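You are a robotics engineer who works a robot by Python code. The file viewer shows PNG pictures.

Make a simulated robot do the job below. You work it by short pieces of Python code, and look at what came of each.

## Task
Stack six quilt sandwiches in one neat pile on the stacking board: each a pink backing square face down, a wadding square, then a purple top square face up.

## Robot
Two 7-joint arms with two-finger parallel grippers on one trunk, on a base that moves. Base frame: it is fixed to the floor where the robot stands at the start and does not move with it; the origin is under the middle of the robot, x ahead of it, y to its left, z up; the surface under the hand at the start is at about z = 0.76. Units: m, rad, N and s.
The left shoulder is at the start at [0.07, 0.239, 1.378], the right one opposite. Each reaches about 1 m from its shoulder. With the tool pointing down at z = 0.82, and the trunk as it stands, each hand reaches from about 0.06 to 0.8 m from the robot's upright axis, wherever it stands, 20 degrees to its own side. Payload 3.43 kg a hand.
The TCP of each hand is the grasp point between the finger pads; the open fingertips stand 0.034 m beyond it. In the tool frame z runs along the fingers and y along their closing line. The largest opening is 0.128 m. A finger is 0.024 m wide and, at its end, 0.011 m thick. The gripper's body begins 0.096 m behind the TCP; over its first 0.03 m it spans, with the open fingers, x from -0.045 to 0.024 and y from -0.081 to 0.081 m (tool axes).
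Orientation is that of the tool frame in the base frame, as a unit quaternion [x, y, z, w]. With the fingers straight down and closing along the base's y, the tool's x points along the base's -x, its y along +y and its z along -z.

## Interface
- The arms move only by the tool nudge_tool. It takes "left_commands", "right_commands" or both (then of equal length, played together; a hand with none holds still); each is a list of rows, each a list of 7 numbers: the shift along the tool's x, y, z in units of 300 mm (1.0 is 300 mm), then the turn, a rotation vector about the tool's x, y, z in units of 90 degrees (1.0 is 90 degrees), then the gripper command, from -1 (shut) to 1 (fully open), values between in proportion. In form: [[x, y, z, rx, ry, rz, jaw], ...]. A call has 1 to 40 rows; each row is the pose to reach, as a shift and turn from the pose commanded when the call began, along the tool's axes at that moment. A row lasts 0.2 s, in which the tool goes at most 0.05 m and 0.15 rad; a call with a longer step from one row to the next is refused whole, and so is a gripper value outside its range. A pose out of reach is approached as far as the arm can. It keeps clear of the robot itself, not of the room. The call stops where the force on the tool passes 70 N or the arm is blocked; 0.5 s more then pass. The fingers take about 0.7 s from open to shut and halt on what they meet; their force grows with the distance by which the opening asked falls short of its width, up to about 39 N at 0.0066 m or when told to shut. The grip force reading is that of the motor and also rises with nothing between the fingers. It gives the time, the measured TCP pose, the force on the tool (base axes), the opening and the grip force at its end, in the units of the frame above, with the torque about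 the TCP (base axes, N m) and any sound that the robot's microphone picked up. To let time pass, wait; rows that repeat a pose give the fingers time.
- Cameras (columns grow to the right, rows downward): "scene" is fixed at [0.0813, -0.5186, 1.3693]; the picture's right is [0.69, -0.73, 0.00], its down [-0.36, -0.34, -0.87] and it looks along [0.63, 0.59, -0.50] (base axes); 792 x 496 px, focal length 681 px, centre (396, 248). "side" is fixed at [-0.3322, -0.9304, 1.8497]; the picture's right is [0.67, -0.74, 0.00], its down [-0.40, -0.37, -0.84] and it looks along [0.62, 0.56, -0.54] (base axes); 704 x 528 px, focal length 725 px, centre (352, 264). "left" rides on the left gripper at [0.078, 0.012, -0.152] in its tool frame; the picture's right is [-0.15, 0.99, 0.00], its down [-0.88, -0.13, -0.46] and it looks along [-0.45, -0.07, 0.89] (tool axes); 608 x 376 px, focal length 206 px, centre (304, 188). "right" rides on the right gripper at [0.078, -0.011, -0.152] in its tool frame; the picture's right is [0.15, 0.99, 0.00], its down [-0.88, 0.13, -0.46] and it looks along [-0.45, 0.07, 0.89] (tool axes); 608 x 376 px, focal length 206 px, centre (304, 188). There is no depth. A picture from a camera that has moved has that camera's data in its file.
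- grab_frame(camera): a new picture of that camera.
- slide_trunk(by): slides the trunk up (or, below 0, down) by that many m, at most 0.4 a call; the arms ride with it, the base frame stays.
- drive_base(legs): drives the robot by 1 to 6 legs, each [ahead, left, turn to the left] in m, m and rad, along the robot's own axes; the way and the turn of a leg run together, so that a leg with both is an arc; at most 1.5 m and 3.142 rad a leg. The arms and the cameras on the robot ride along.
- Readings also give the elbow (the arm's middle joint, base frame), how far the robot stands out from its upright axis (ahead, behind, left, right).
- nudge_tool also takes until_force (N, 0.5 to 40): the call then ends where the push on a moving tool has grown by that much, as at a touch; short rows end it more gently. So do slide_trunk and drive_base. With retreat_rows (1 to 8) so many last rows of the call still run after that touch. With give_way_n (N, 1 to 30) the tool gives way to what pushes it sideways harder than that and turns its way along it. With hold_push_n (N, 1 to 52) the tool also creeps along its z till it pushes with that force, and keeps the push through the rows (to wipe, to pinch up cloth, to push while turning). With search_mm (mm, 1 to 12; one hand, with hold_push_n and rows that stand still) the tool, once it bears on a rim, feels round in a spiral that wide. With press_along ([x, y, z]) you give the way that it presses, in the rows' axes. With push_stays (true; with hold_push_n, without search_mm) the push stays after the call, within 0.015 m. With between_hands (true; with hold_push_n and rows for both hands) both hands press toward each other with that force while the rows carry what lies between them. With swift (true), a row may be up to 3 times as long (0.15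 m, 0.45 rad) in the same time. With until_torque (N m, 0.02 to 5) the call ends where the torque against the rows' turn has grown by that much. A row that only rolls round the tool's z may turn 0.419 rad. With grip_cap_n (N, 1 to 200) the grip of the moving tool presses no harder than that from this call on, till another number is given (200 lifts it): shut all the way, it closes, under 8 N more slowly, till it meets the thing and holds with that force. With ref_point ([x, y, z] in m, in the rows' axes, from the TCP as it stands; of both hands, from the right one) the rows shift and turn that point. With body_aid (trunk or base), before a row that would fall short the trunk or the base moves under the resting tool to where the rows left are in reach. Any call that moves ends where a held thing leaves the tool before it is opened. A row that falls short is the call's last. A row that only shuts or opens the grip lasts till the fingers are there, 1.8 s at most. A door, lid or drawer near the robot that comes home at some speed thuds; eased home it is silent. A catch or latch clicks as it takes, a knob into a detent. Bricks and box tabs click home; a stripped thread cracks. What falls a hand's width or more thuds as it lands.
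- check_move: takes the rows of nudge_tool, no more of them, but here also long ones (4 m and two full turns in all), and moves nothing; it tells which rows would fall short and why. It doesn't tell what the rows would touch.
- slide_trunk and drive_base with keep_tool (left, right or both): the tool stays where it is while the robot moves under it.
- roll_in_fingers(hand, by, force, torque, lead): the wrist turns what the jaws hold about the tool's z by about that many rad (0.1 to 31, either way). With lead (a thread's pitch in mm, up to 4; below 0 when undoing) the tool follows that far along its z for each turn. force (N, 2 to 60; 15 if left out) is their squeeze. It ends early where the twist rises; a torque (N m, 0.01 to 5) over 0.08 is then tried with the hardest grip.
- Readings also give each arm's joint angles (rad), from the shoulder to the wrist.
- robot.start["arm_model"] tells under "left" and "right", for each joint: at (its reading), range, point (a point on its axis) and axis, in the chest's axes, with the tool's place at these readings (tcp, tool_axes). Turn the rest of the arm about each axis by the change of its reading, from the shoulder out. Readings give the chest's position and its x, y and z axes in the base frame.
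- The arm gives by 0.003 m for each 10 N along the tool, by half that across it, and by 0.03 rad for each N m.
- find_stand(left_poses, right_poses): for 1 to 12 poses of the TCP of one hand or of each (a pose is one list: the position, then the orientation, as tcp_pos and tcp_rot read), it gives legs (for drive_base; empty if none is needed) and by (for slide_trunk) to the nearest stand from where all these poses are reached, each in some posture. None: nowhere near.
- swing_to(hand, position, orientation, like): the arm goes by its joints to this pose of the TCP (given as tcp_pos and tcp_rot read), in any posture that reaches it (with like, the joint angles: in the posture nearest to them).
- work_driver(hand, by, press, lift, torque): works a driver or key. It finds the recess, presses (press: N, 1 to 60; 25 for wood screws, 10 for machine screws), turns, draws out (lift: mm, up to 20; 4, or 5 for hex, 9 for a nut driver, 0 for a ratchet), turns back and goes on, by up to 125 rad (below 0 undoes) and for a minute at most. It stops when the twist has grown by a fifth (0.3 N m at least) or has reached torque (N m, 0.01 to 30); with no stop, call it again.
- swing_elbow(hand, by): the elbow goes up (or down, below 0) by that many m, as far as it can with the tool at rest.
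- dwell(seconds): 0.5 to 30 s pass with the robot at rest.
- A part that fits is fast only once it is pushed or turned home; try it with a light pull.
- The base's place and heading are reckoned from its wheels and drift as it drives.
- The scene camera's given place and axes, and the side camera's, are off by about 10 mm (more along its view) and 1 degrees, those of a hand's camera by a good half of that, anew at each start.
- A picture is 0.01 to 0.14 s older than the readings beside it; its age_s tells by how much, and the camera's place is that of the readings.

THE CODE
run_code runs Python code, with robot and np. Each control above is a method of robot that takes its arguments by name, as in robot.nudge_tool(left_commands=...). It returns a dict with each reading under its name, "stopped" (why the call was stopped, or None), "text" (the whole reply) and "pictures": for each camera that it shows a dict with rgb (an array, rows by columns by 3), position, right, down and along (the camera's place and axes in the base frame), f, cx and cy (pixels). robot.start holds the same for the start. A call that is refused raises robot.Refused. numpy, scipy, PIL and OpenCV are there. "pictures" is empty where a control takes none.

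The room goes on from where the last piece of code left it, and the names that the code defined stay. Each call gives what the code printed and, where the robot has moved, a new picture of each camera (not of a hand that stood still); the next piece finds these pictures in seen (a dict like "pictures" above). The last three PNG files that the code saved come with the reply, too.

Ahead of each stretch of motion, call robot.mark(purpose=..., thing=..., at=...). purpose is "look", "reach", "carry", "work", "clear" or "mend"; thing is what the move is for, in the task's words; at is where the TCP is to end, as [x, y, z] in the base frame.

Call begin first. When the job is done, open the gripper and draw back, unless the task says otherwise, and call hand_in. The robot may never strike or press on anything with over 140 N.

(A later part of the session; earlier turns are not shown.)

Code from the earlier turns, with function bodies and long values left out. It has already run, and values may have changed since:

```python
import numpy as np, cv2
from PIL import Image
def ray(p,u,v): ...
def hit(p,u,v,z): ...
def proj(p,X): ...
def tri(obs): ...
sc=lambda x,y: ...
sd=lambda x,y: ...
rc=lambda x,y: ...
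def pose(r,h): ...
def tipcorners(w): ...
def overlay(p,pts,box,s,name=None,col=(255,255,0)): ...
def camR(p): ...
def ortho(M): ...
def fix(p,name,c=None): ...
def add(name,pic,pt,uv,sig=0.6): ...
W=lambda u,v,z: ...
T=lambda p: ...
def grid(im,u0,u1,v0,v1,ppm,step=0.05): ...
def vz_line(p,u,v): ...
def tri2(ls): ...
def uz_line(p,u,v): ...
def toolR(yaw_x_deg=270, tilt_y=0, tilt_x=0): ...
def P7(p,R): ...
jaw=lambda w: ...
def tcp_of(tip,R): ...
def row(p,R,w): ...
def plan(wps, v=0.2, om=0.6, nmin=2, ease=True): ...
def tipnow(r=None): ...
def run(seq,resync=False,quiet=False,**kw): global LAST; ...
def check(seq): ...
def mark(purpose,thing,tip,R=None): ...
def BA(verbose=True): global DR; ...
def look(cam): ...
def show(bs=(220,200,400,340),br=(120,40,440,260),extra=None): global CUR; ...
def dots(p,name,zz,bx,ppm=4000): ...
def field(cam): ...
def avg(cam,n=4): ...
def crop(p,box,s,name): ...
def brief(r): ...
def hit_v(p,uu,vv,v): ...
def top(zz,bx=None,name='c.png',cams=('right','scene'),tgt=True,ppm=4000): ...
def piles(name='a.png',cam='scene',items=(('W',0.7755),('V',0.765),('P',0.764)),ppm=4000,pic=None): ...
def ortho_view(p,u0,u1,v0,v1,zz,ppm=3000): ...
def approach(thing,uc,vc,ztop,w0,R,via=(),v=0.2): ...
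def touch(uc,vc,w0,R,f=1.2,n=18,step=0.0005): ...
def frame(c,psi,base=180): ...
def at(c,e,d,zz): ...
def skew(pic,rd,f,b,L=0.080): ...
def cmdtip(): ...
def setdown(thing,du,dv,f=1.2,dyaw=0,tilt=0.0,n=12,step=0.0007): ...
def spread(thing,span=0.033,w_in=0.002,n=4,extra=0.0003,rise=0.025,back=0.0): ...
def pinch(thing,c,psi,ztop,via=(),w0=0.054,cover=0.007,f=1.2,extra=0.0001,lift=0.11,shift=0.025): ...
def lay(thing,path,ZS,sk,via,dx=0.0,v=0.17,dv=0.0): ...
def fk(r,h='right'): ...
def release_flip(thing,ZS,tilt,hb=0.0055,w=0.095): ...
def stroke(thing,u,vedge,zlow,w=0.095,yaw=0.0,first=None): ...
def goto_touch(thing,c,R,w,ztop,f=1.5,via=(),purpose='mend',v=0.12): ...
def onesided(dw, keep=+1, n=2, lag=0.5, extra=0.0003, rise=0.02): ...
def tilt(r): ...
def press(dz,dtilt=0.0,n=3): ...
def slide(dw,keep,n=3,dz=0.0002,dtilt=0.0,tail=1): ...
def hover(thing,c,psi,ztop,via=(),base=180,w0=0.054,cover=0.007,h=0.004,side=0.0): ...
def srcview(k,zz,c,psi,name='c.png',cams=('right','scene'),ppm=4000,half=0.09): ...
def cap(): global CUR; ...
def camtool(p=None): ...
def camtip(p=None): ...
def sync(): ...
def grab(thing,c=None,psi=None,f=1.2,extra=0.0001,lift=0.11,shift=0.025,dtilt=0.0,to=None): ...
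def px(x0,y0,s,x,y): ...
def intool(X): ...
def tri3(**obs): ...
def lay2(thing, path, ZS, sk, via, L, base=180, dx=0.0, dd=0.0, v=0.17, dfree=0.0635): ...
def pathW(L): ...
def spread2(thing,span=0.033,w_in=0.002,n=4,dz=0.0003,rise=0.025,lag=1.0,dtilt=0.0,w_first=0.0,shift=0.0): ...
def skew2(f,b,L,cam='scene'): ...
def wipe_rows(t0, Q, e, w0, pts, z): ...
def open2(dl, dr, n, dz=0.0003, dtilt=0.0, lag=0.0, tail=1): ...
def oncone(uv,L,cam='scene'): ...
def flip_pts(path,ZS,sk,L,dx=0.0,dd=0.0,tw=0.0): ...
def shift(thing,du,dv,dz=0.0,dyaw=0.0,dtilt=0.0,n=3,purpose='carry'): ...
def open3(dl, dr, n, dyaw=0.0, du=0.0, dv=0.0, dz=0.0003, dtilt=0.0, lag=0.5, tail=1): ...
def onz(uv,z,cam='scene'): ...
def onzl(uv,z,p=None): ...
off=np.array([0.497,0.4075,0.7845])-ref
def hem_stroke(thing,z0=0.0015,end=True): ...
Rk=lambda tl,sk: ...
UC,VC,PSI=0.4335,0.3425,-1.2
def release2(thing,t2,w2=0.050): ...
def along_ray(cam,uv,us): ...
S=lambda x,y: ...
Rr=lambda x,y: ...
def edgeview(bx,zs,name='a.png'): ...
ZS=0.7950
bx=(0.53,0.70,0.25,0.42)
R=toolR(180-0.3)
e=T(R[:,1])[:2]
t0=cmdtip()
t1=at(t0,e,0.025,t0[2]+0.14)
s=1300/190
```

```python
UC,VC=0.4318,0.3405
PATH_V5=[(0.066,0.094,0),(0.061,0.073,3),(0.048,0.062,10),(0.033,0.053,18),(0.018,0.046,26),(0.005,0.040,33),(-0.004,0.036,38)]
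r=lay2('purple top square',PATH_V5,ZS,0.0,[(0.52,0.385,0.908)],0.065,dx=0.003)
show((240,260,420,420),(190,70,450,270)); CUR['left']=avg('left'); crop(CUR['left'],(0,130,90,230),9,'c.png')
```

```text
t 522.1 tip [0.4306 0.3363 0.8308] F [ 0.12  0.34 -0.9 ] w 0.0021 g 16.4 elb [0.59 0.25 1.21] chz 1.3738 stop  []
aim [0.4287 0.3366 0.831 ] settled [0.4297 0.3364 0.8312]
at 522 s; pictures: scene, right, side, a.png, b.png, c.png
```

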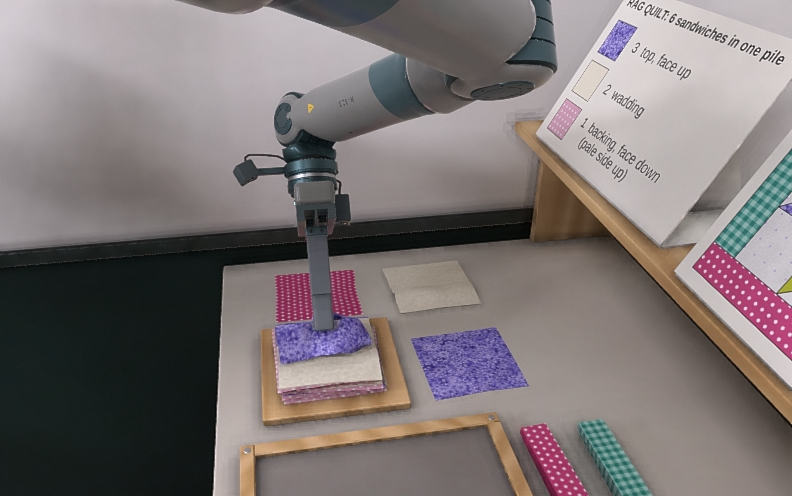

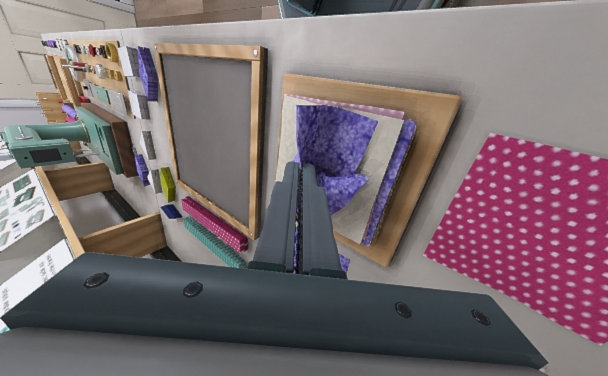

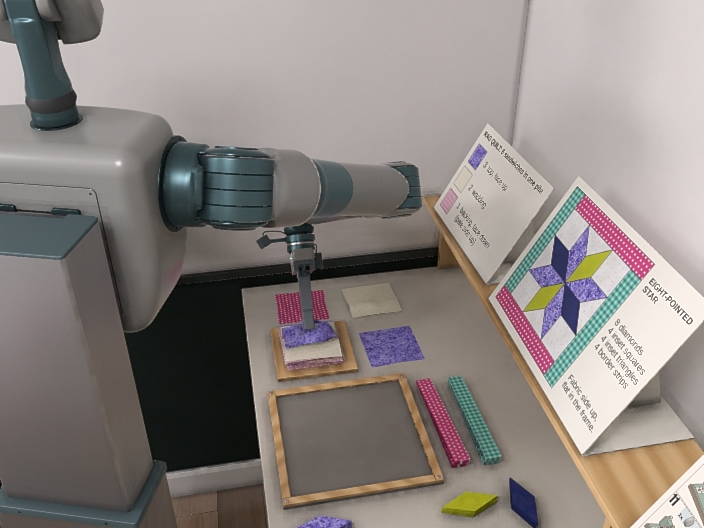

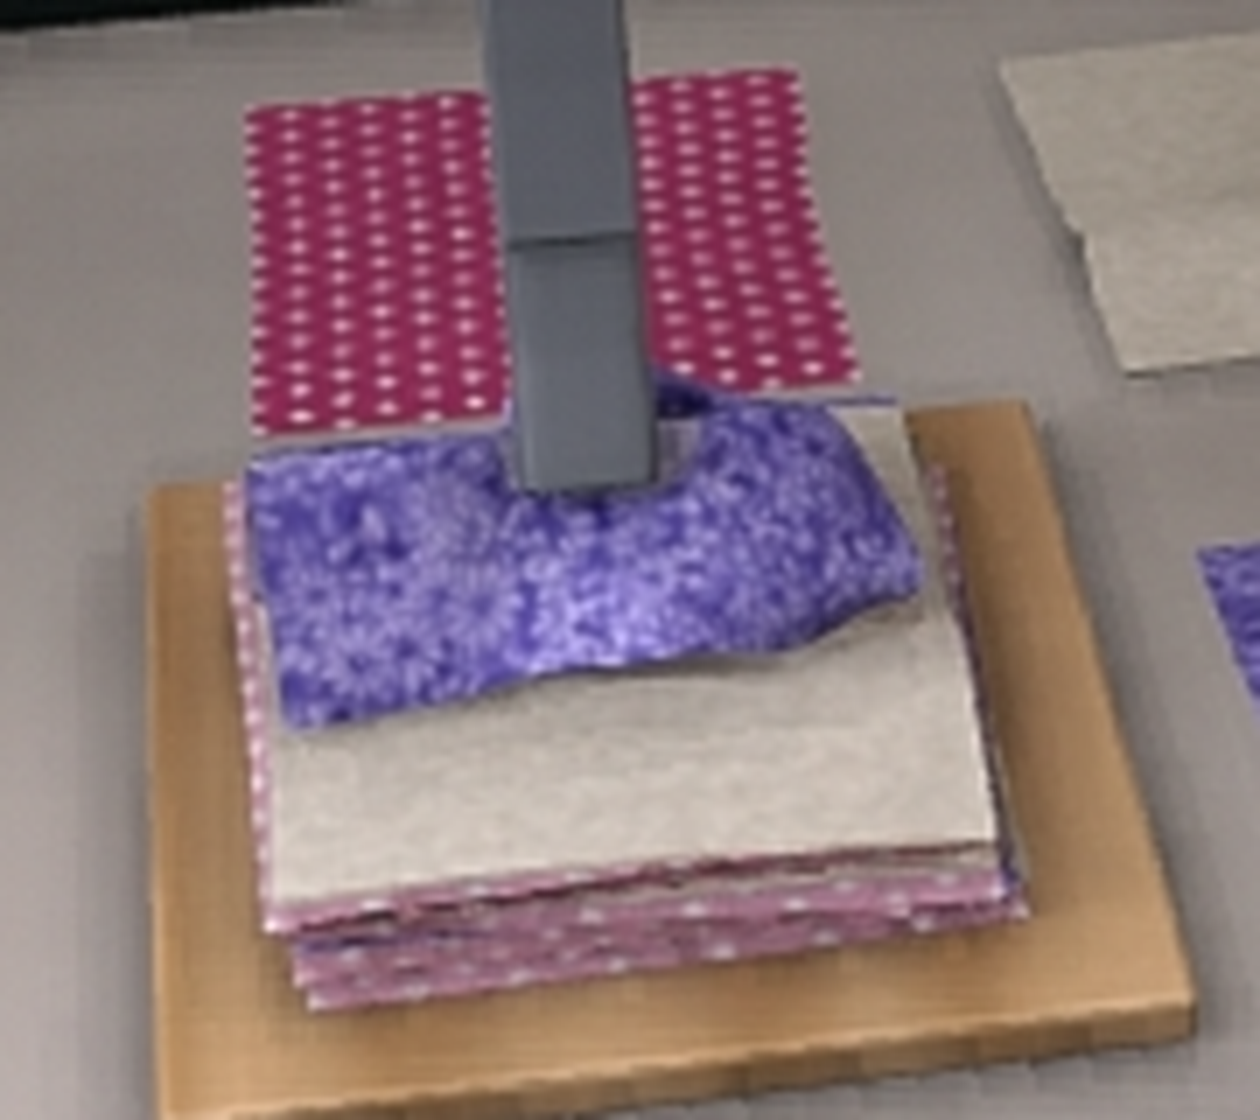

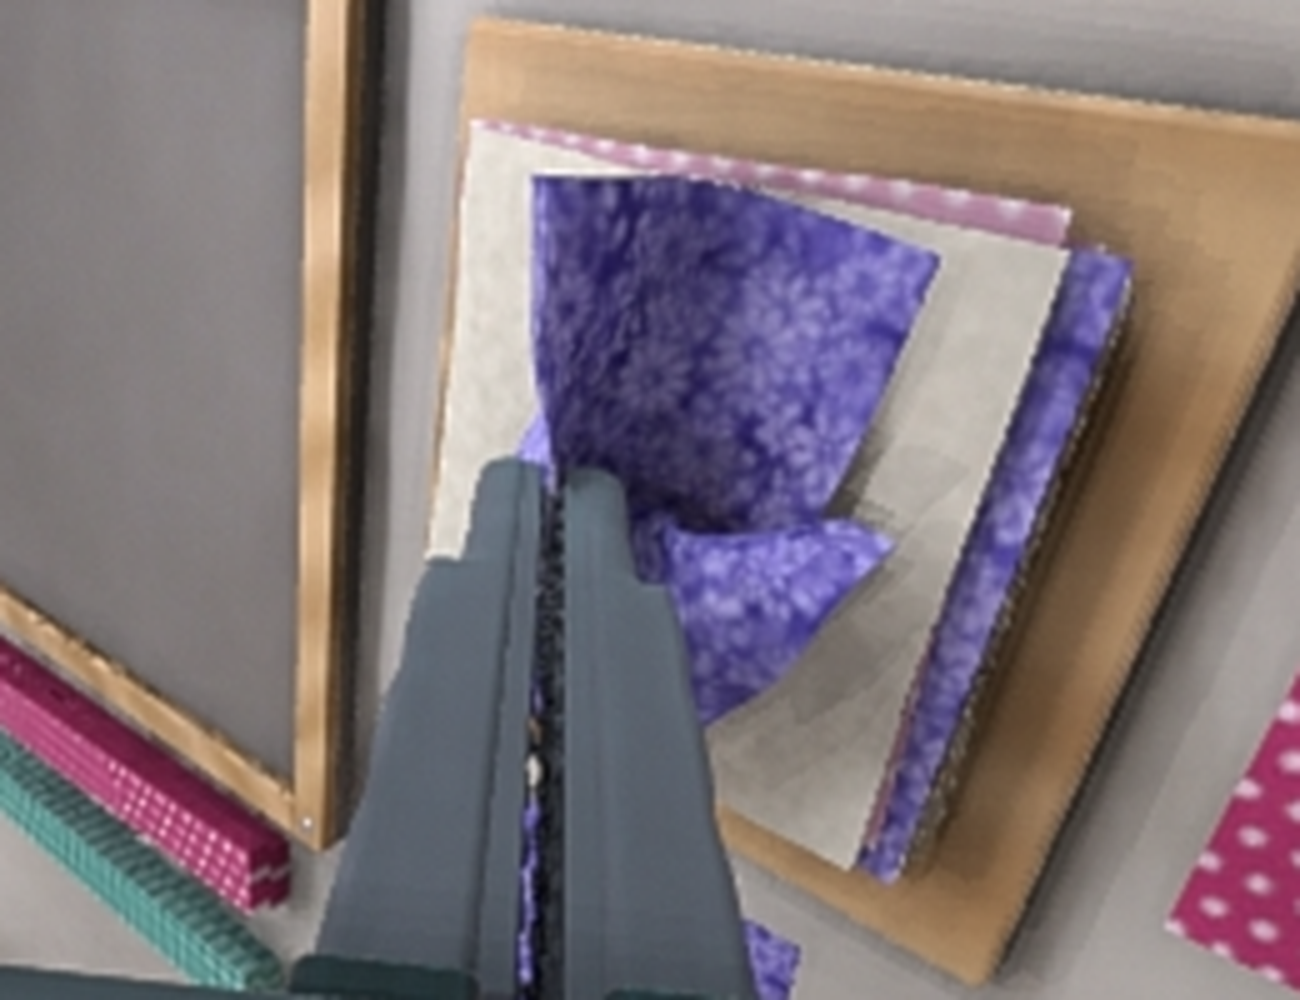

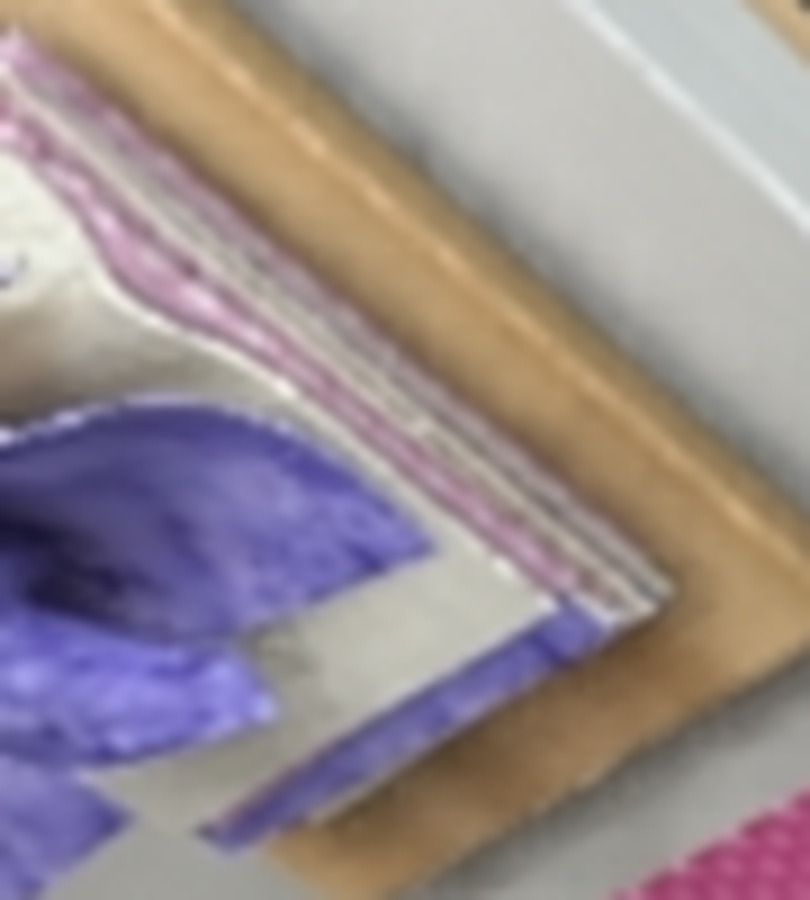

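```python
CUR['scene']=avg('scene'); CUR['right']=avg('right'); CUR['side']=avg('side')
top(0.7945)
crop(CUR['right'],(285,95,400,245),8,'a.png'); crop(CUR['side'],(272,305,350,375),14,'b.png')
```

```text
at 522 s; pictures: c.png, a.png, b.png
```

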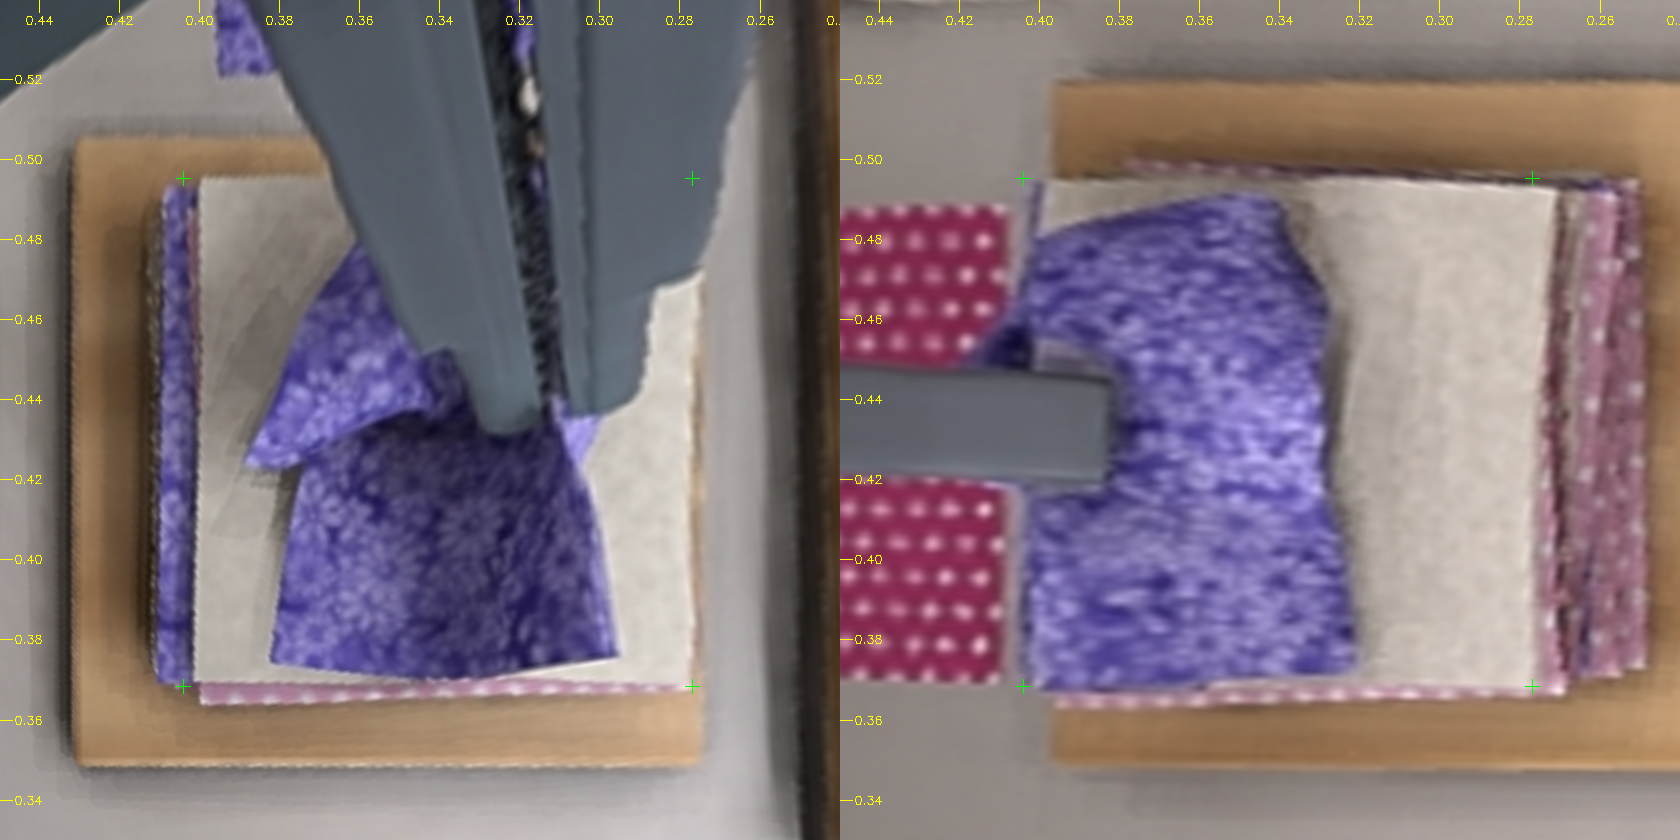

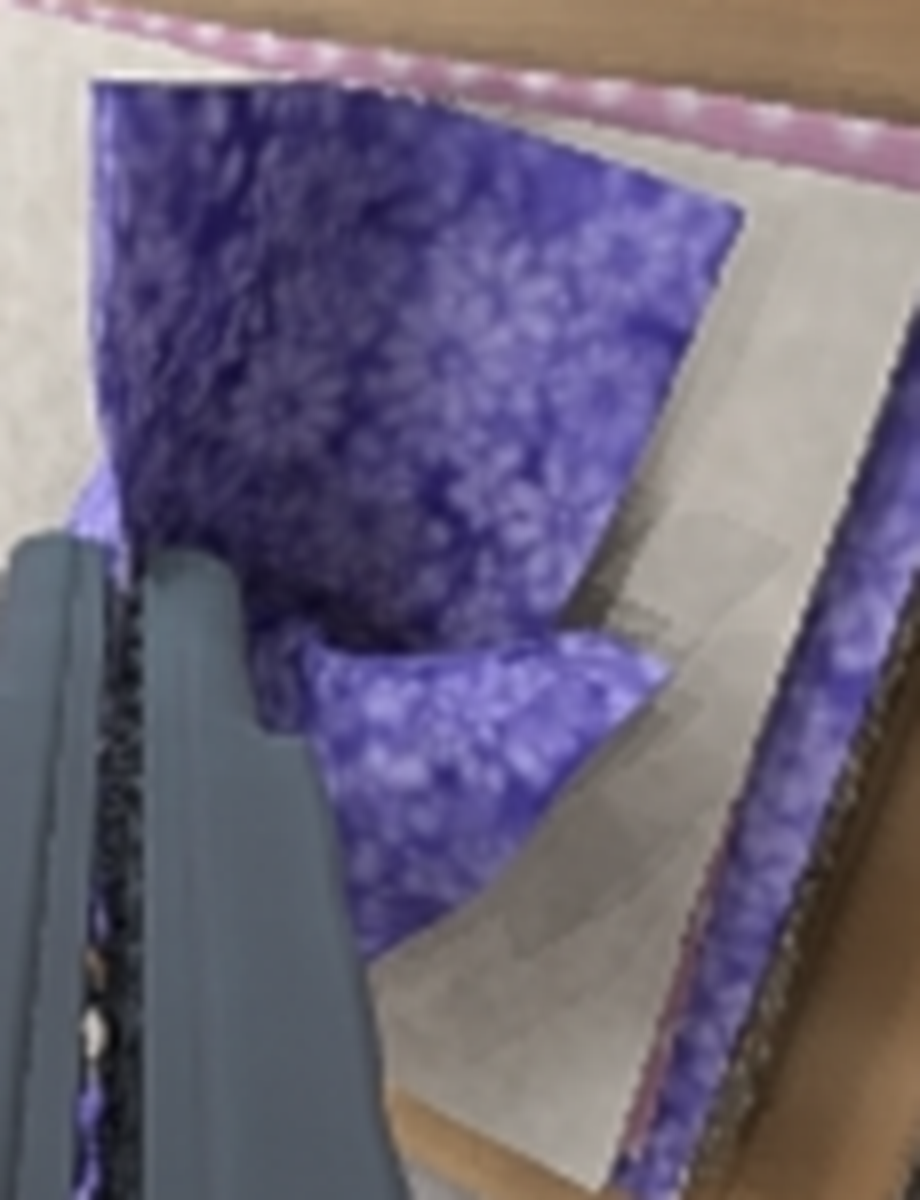

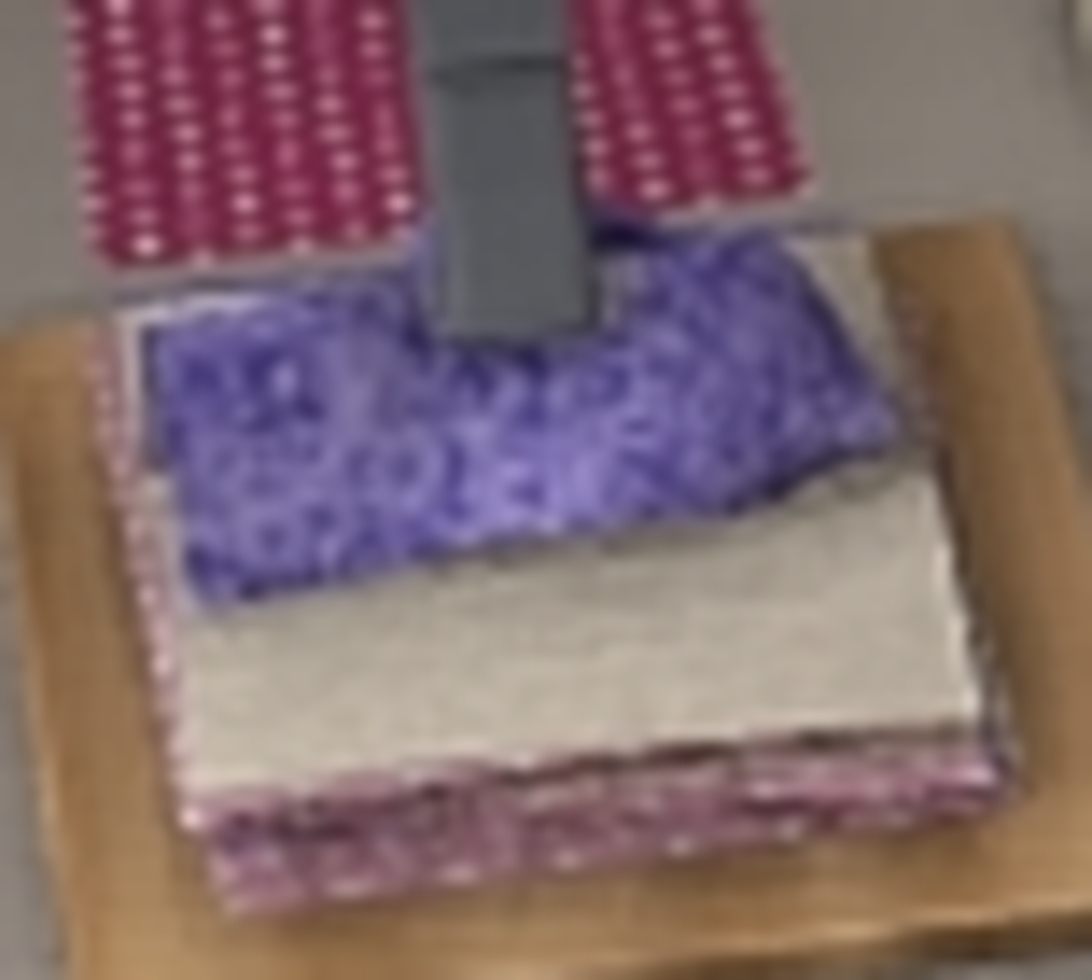

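```python
def tri_l(uvl,cam,uv):
    best=None
    p=fix(CUR[cam],cam); d=ray(p,*uv)
    for z in np.arange(0.79,0.86,0.0005):
        a=onzl(uvl,z)+off; b=T(p['position']+d*(z-p['position'][2])/d[2]); e=np.linalg.norm(a-b)
        if best is None or e<best[0]: best=(e,a,b)
    print(round(best[0],4),best[1].round(4),best[2].round(4))
tri_l(px(0,130,9,275,715),'right',Rr(893,545))
tri_l(px(0,130,9,435,548),'right',Rr(940,258))
tri_l(px(0,130,9,8,272),'scene',px(240,260,7,290,728))
crop(CUR['left'],(0,170,60,235),16,'a.png'); crop(CUR['scene'],(315,305,380,360),16,'b.png')
```

```text
0.0014 [0.4205 0.3929 0.8045] [0.4205 0.3915 0.8045]
0.0003 [0.3751 0.3812 0.79  ] [0.375  0.3809 0.79  ]
0.002 [0.3714 0.3111 0.802 ] [0.3728 0.3125 0.802 ]
at 522 s; pictures: a.png, b.png
```

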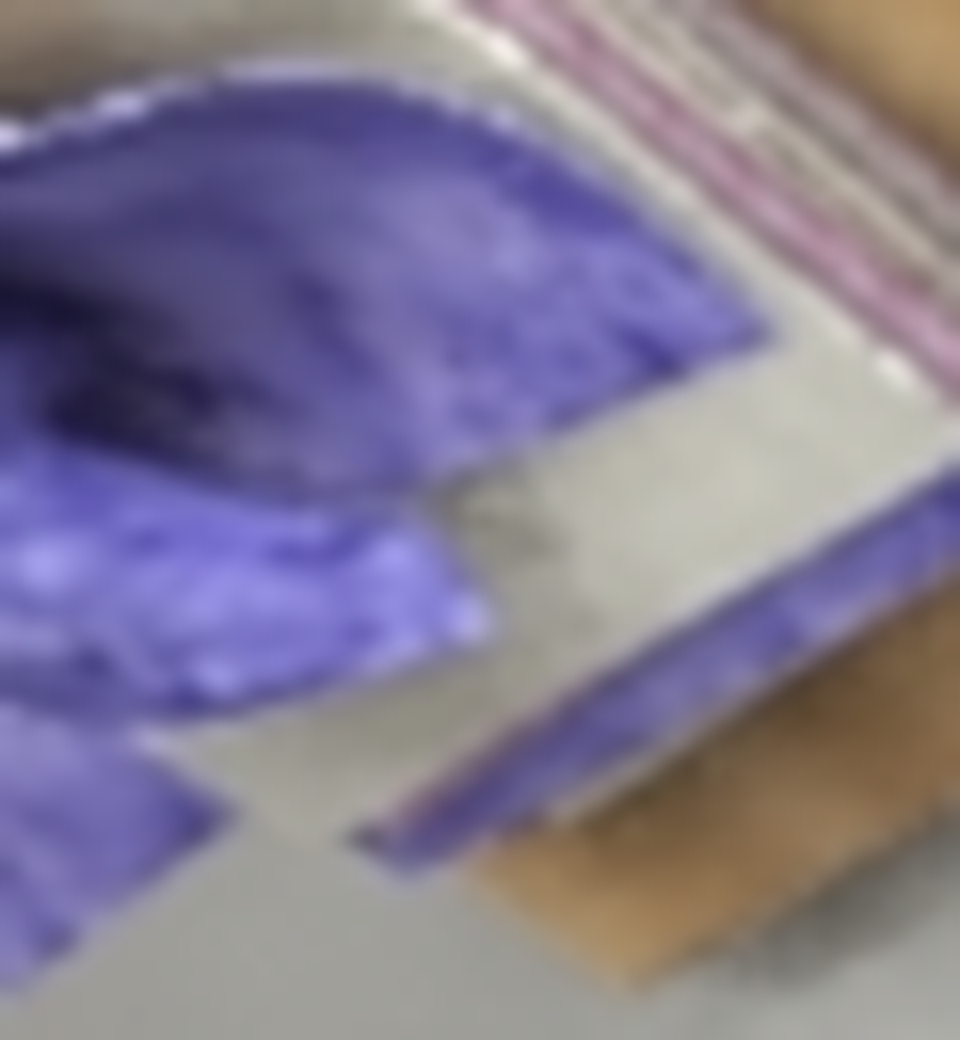

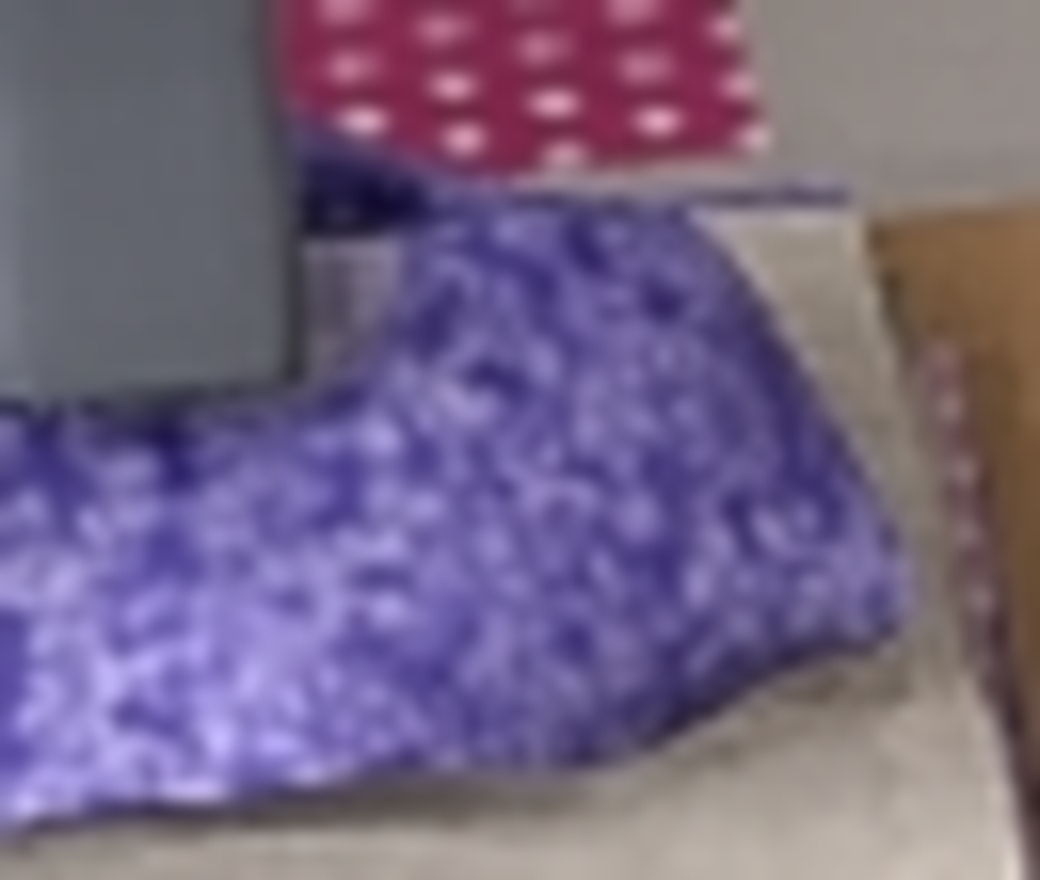

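```python
sync(); t0=cmdtip()
wps=[((0.4290,0.3520,ZS+0.060),toolR(180+PSI,tilt_x=22),0.0),((0.4290,0.3800,ZS+0.090),toolR(180+PSI,tilt_x=0),0.0)]
mark('mend','purple top square',wps[-1][0],wps[-1][1])
r=run(plan(wps,v=0.12)); print(camtip().round(4))
show((240,230,420,420),(190,70,450,270)); CUR['left']=avg('left'); crop(CUR['left'],(0,150,90,280),8,'c.png')
```

```text
t 523.9 tip [0.4279 0.3795 0.8842] F [ 0.32  0.24 -0.3 ] w 0.002 g 16.3 elb [0.67 0.17 1.26] chz 1.3751 stop  []
[0.4288 0.3793 0.8847]
at 525 s; pictures: scene, right, side, a.png, b.png, c.png
```

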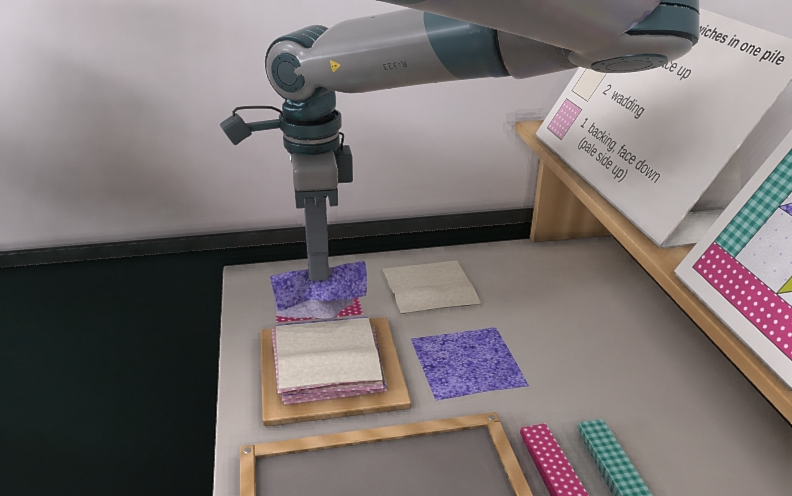

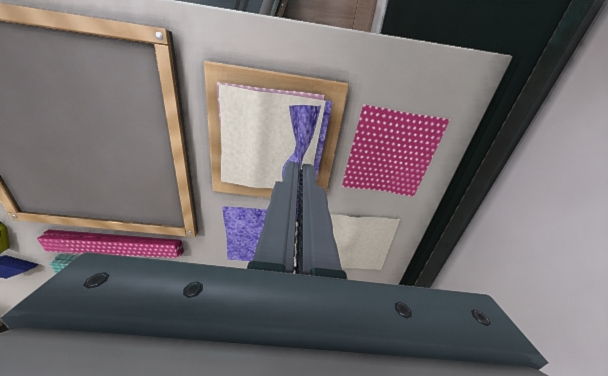

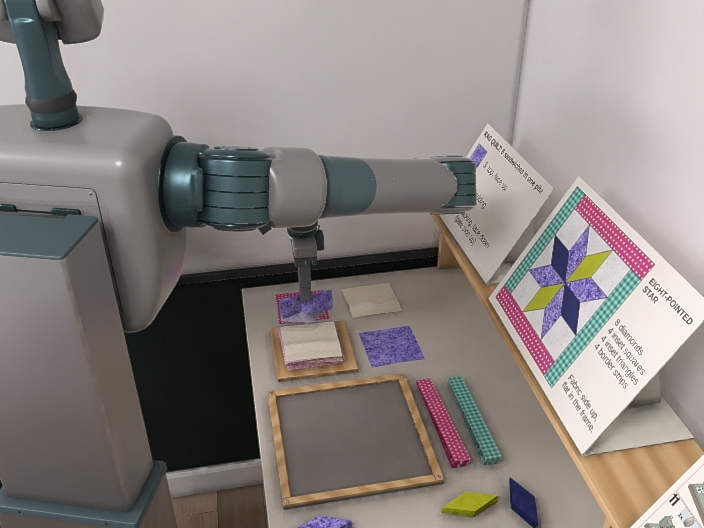

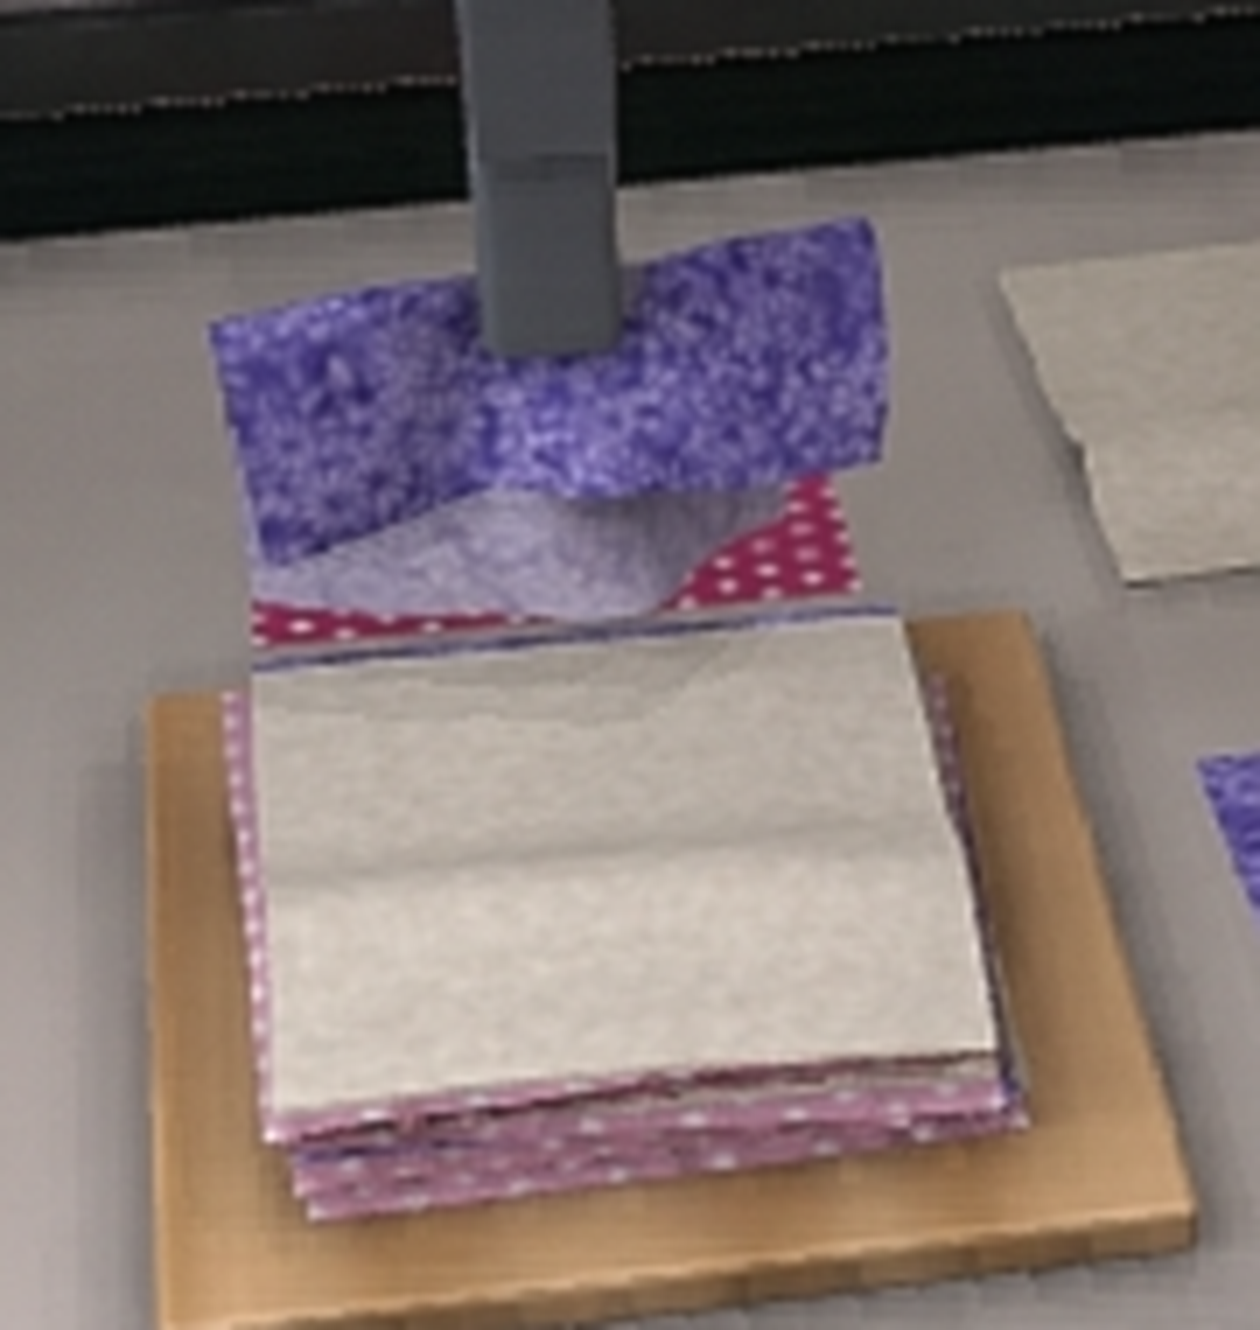

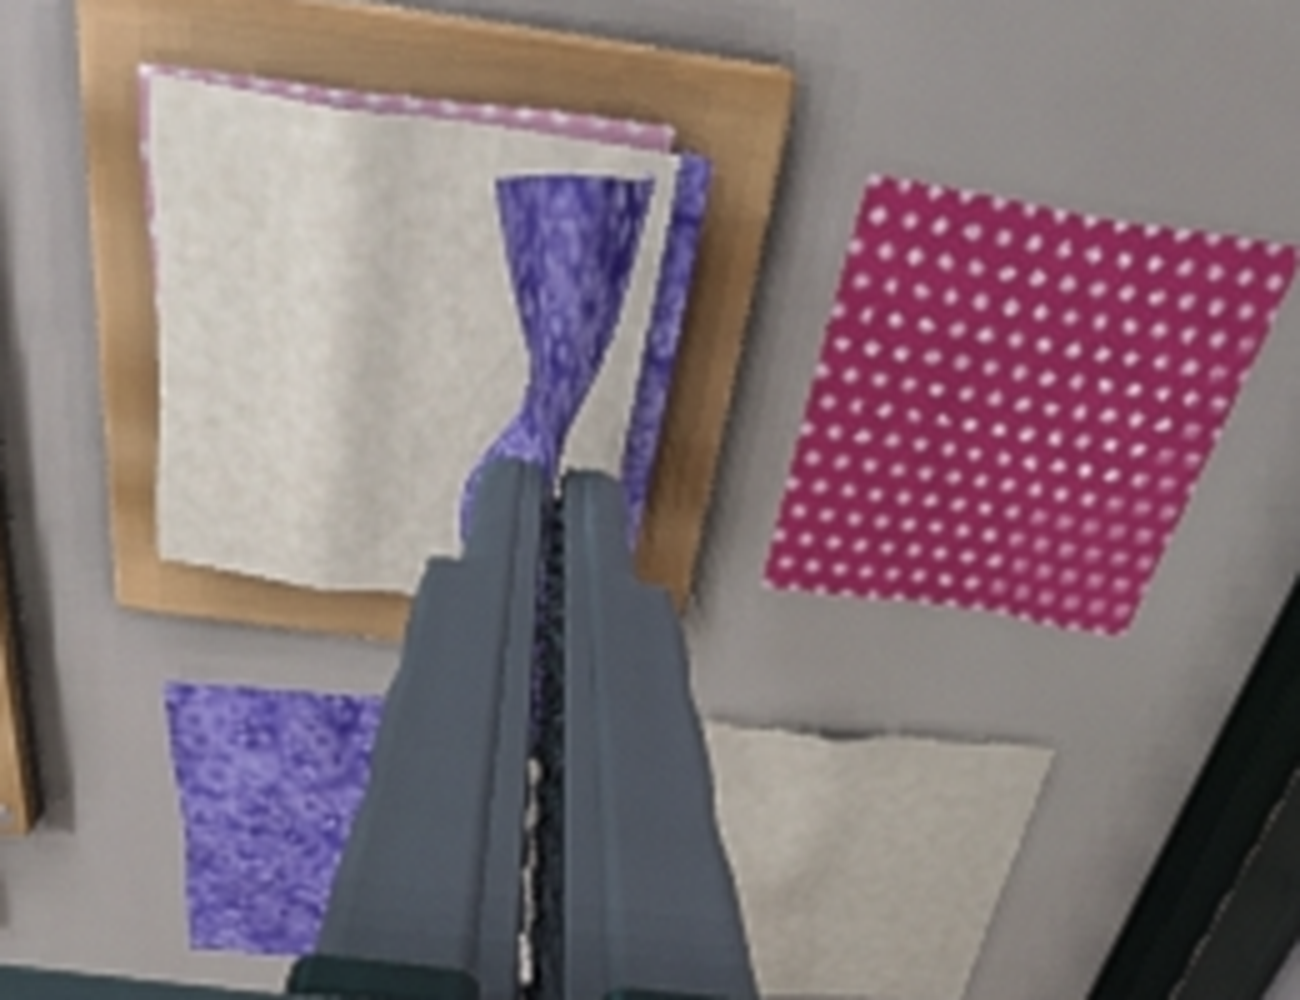

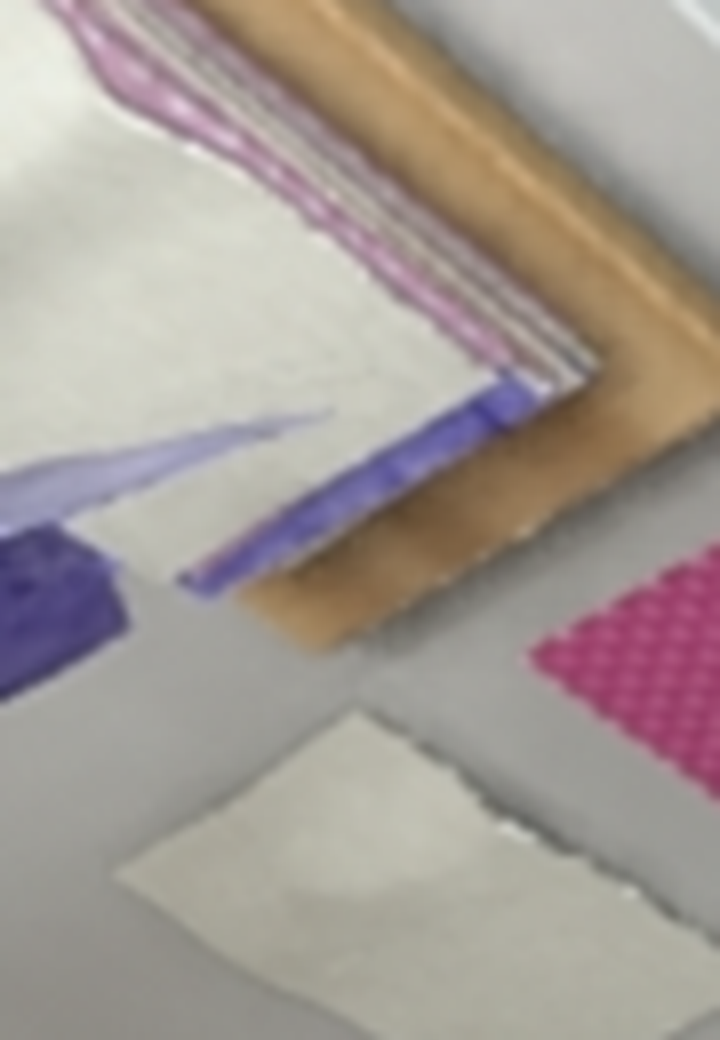

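```python
def tri_l(uvl,cam,uv):
    best=None
    p=fix(CUR[cam],cam); d=ray(p,*uv)
    for z in np.arange(0.79,0.90,0.0005):
        a=onzl(uvl,z)+off; b=T(p['position']+d*(z-p['position'][2])/d[2]); e=np.linalg.norm(a-b)
        if best is None or e<best[0]: best=(e,a,b)
    print(round(best[0],4),best[1].round(4),best[2].round(4),intool(W(*best[2])))
S2=lambda x,y:px(240,230,7,x,y)
tri3(scene=S2(250,603),right=Rr(655,178))
tri_l(px(0,150,8,333,411),'scene',S2(250,603))
tri_l(px(0,150,8,130,628),'scene',S2(790,520))
print('hem front'); tri3(scene=S2(268,565),right=Rr(497,180))
print('mid'); along_ray('scene',S2(610,620),(0.433,0.436,0.439,0.442))
CUR['scene']=avg('scene'); crop(CUR['scene'],(262,252,378,330),11,'a.png'); crop(avg('side'),(268,283,340,330),16,'b.png')
```

```text
table [0.3715 0.3954 0.8158] tool [0.0574 0.0153 0.0691] [array([ 1.4, -0.3]), array([ 0.1, -1.9])]
0.0028 [0.3678 0.3933 0.8155] [0.3696 0.3954 0.8155] [0.0593 0.0153 0.0694]
0.0019 [0.4733 0.4075 0.813 ] [0.4748 0.4087 0.813 ] [-0.0456  0.0307  0.0714]
hem front
table [0.3748 0.3627 0.8473] tool [ 0.0535 -0.0175  0.0378] [array([ 0.5, -0.1]), array([ 0. , -0.7])]
mid
  u 0.433 [0.433  0.3255 0.8548] tool [-0.0053 -0.0535  0.0303]
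  u 0.436 [0.436  0.3702 0.8217] tool [-0.0076 -0.0086  0.0631]
  u 0.439 [0.439  0.4148 0.7887] tool [-0.0098  0.0362  0.0959]
  u 0.442 [0.442  0.4594 0.7556] tool [-0.012   0.0811  0.1286]
at 525 s; pictures: a.png, b.png
```

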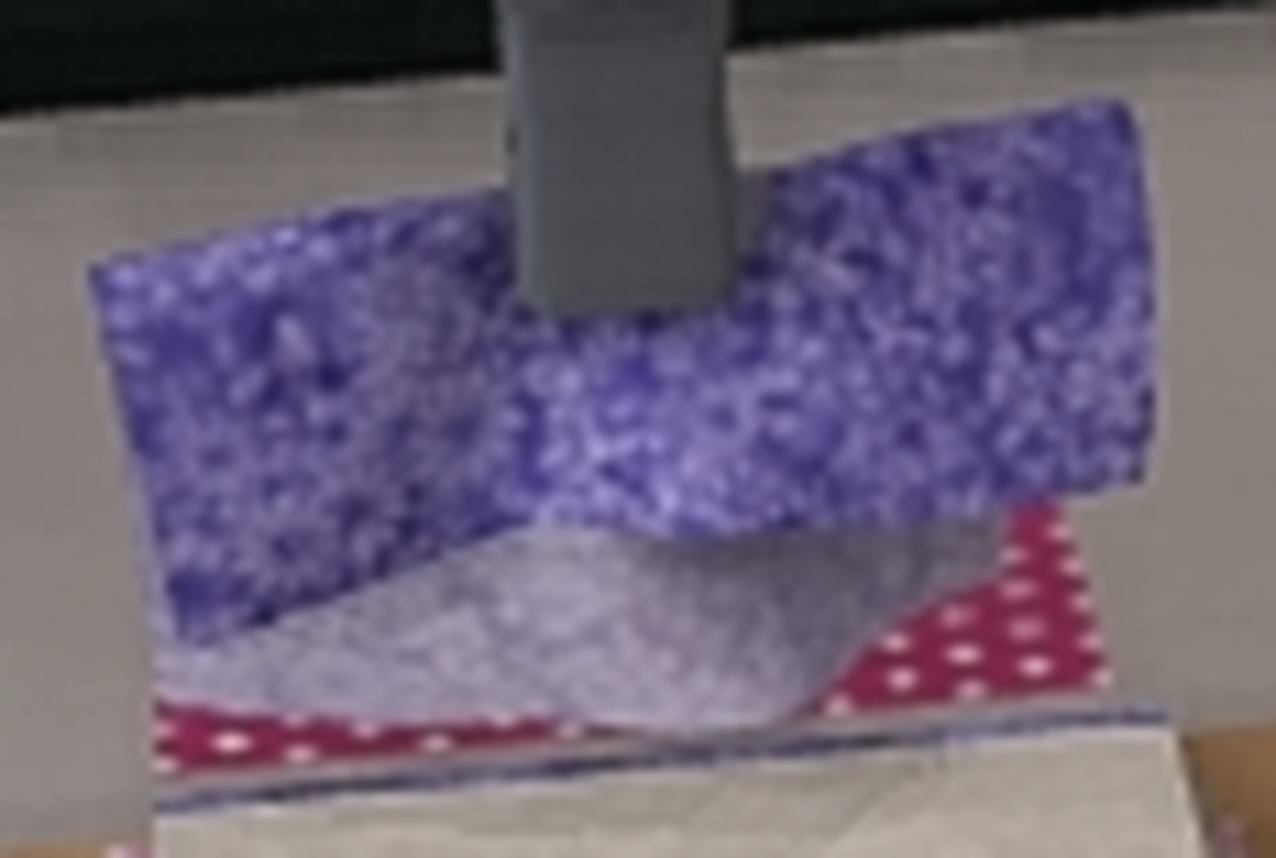

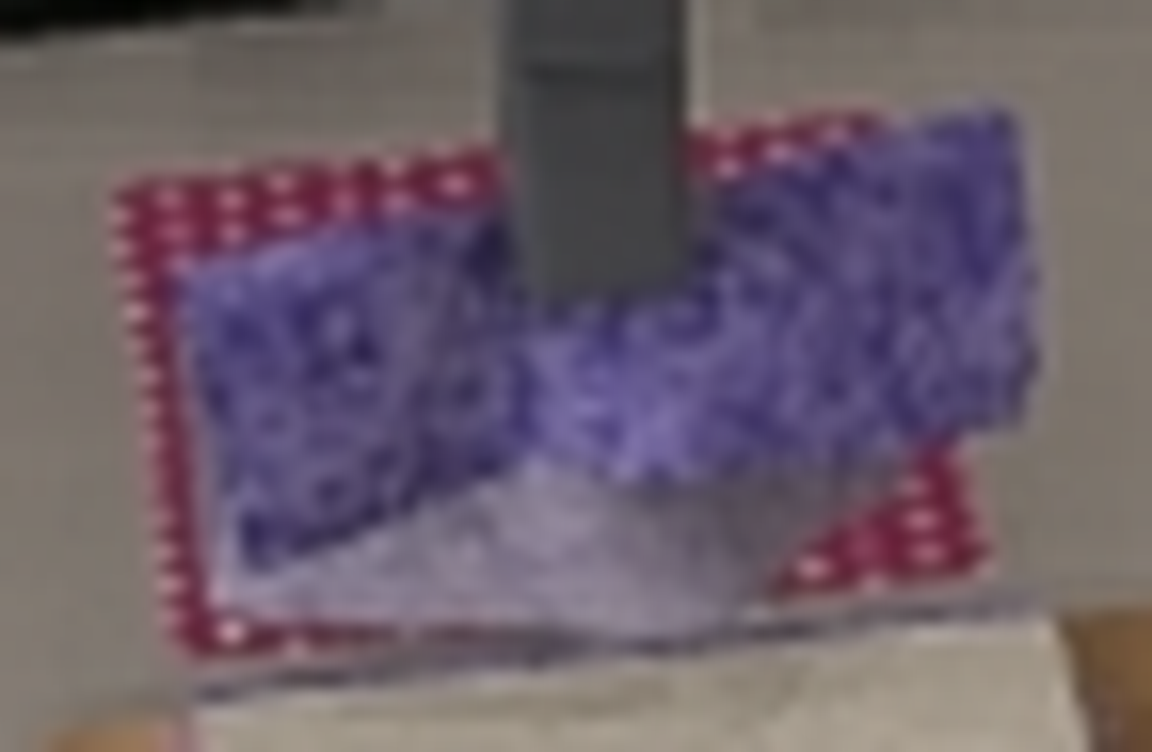

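```python
sync()
wps=[((0.4290,0.3790,ZS+0.080),toolR(180+PSI,tilt_x=-20),0.0)]
mark('mend','purple top square',wps[-1][0],wps[-1][1])
seq=plan(wps,v=0.1,om=0.45); print(check(seq)[:60]); r=run(seq); print(camtip().round(4))
show((240,230,420,420),(190,70,450,270)); CUR['left']=avg('left'); crop(CUR['left'],(0,150,90,280),8,'c.png')
```

```text
every row is in reach
t 525.9 tip [0.4289 0.3793 0.8735] F [-0.3  0.4  0.4] w 0.002 g 16.1 elb [0.69 0.1  1.23] chz 1.3749 stop  []
[0.4282 0.3765 0.8744]
at 527 s; pictures: scene, right, side, a.png, b.png, c.png
```

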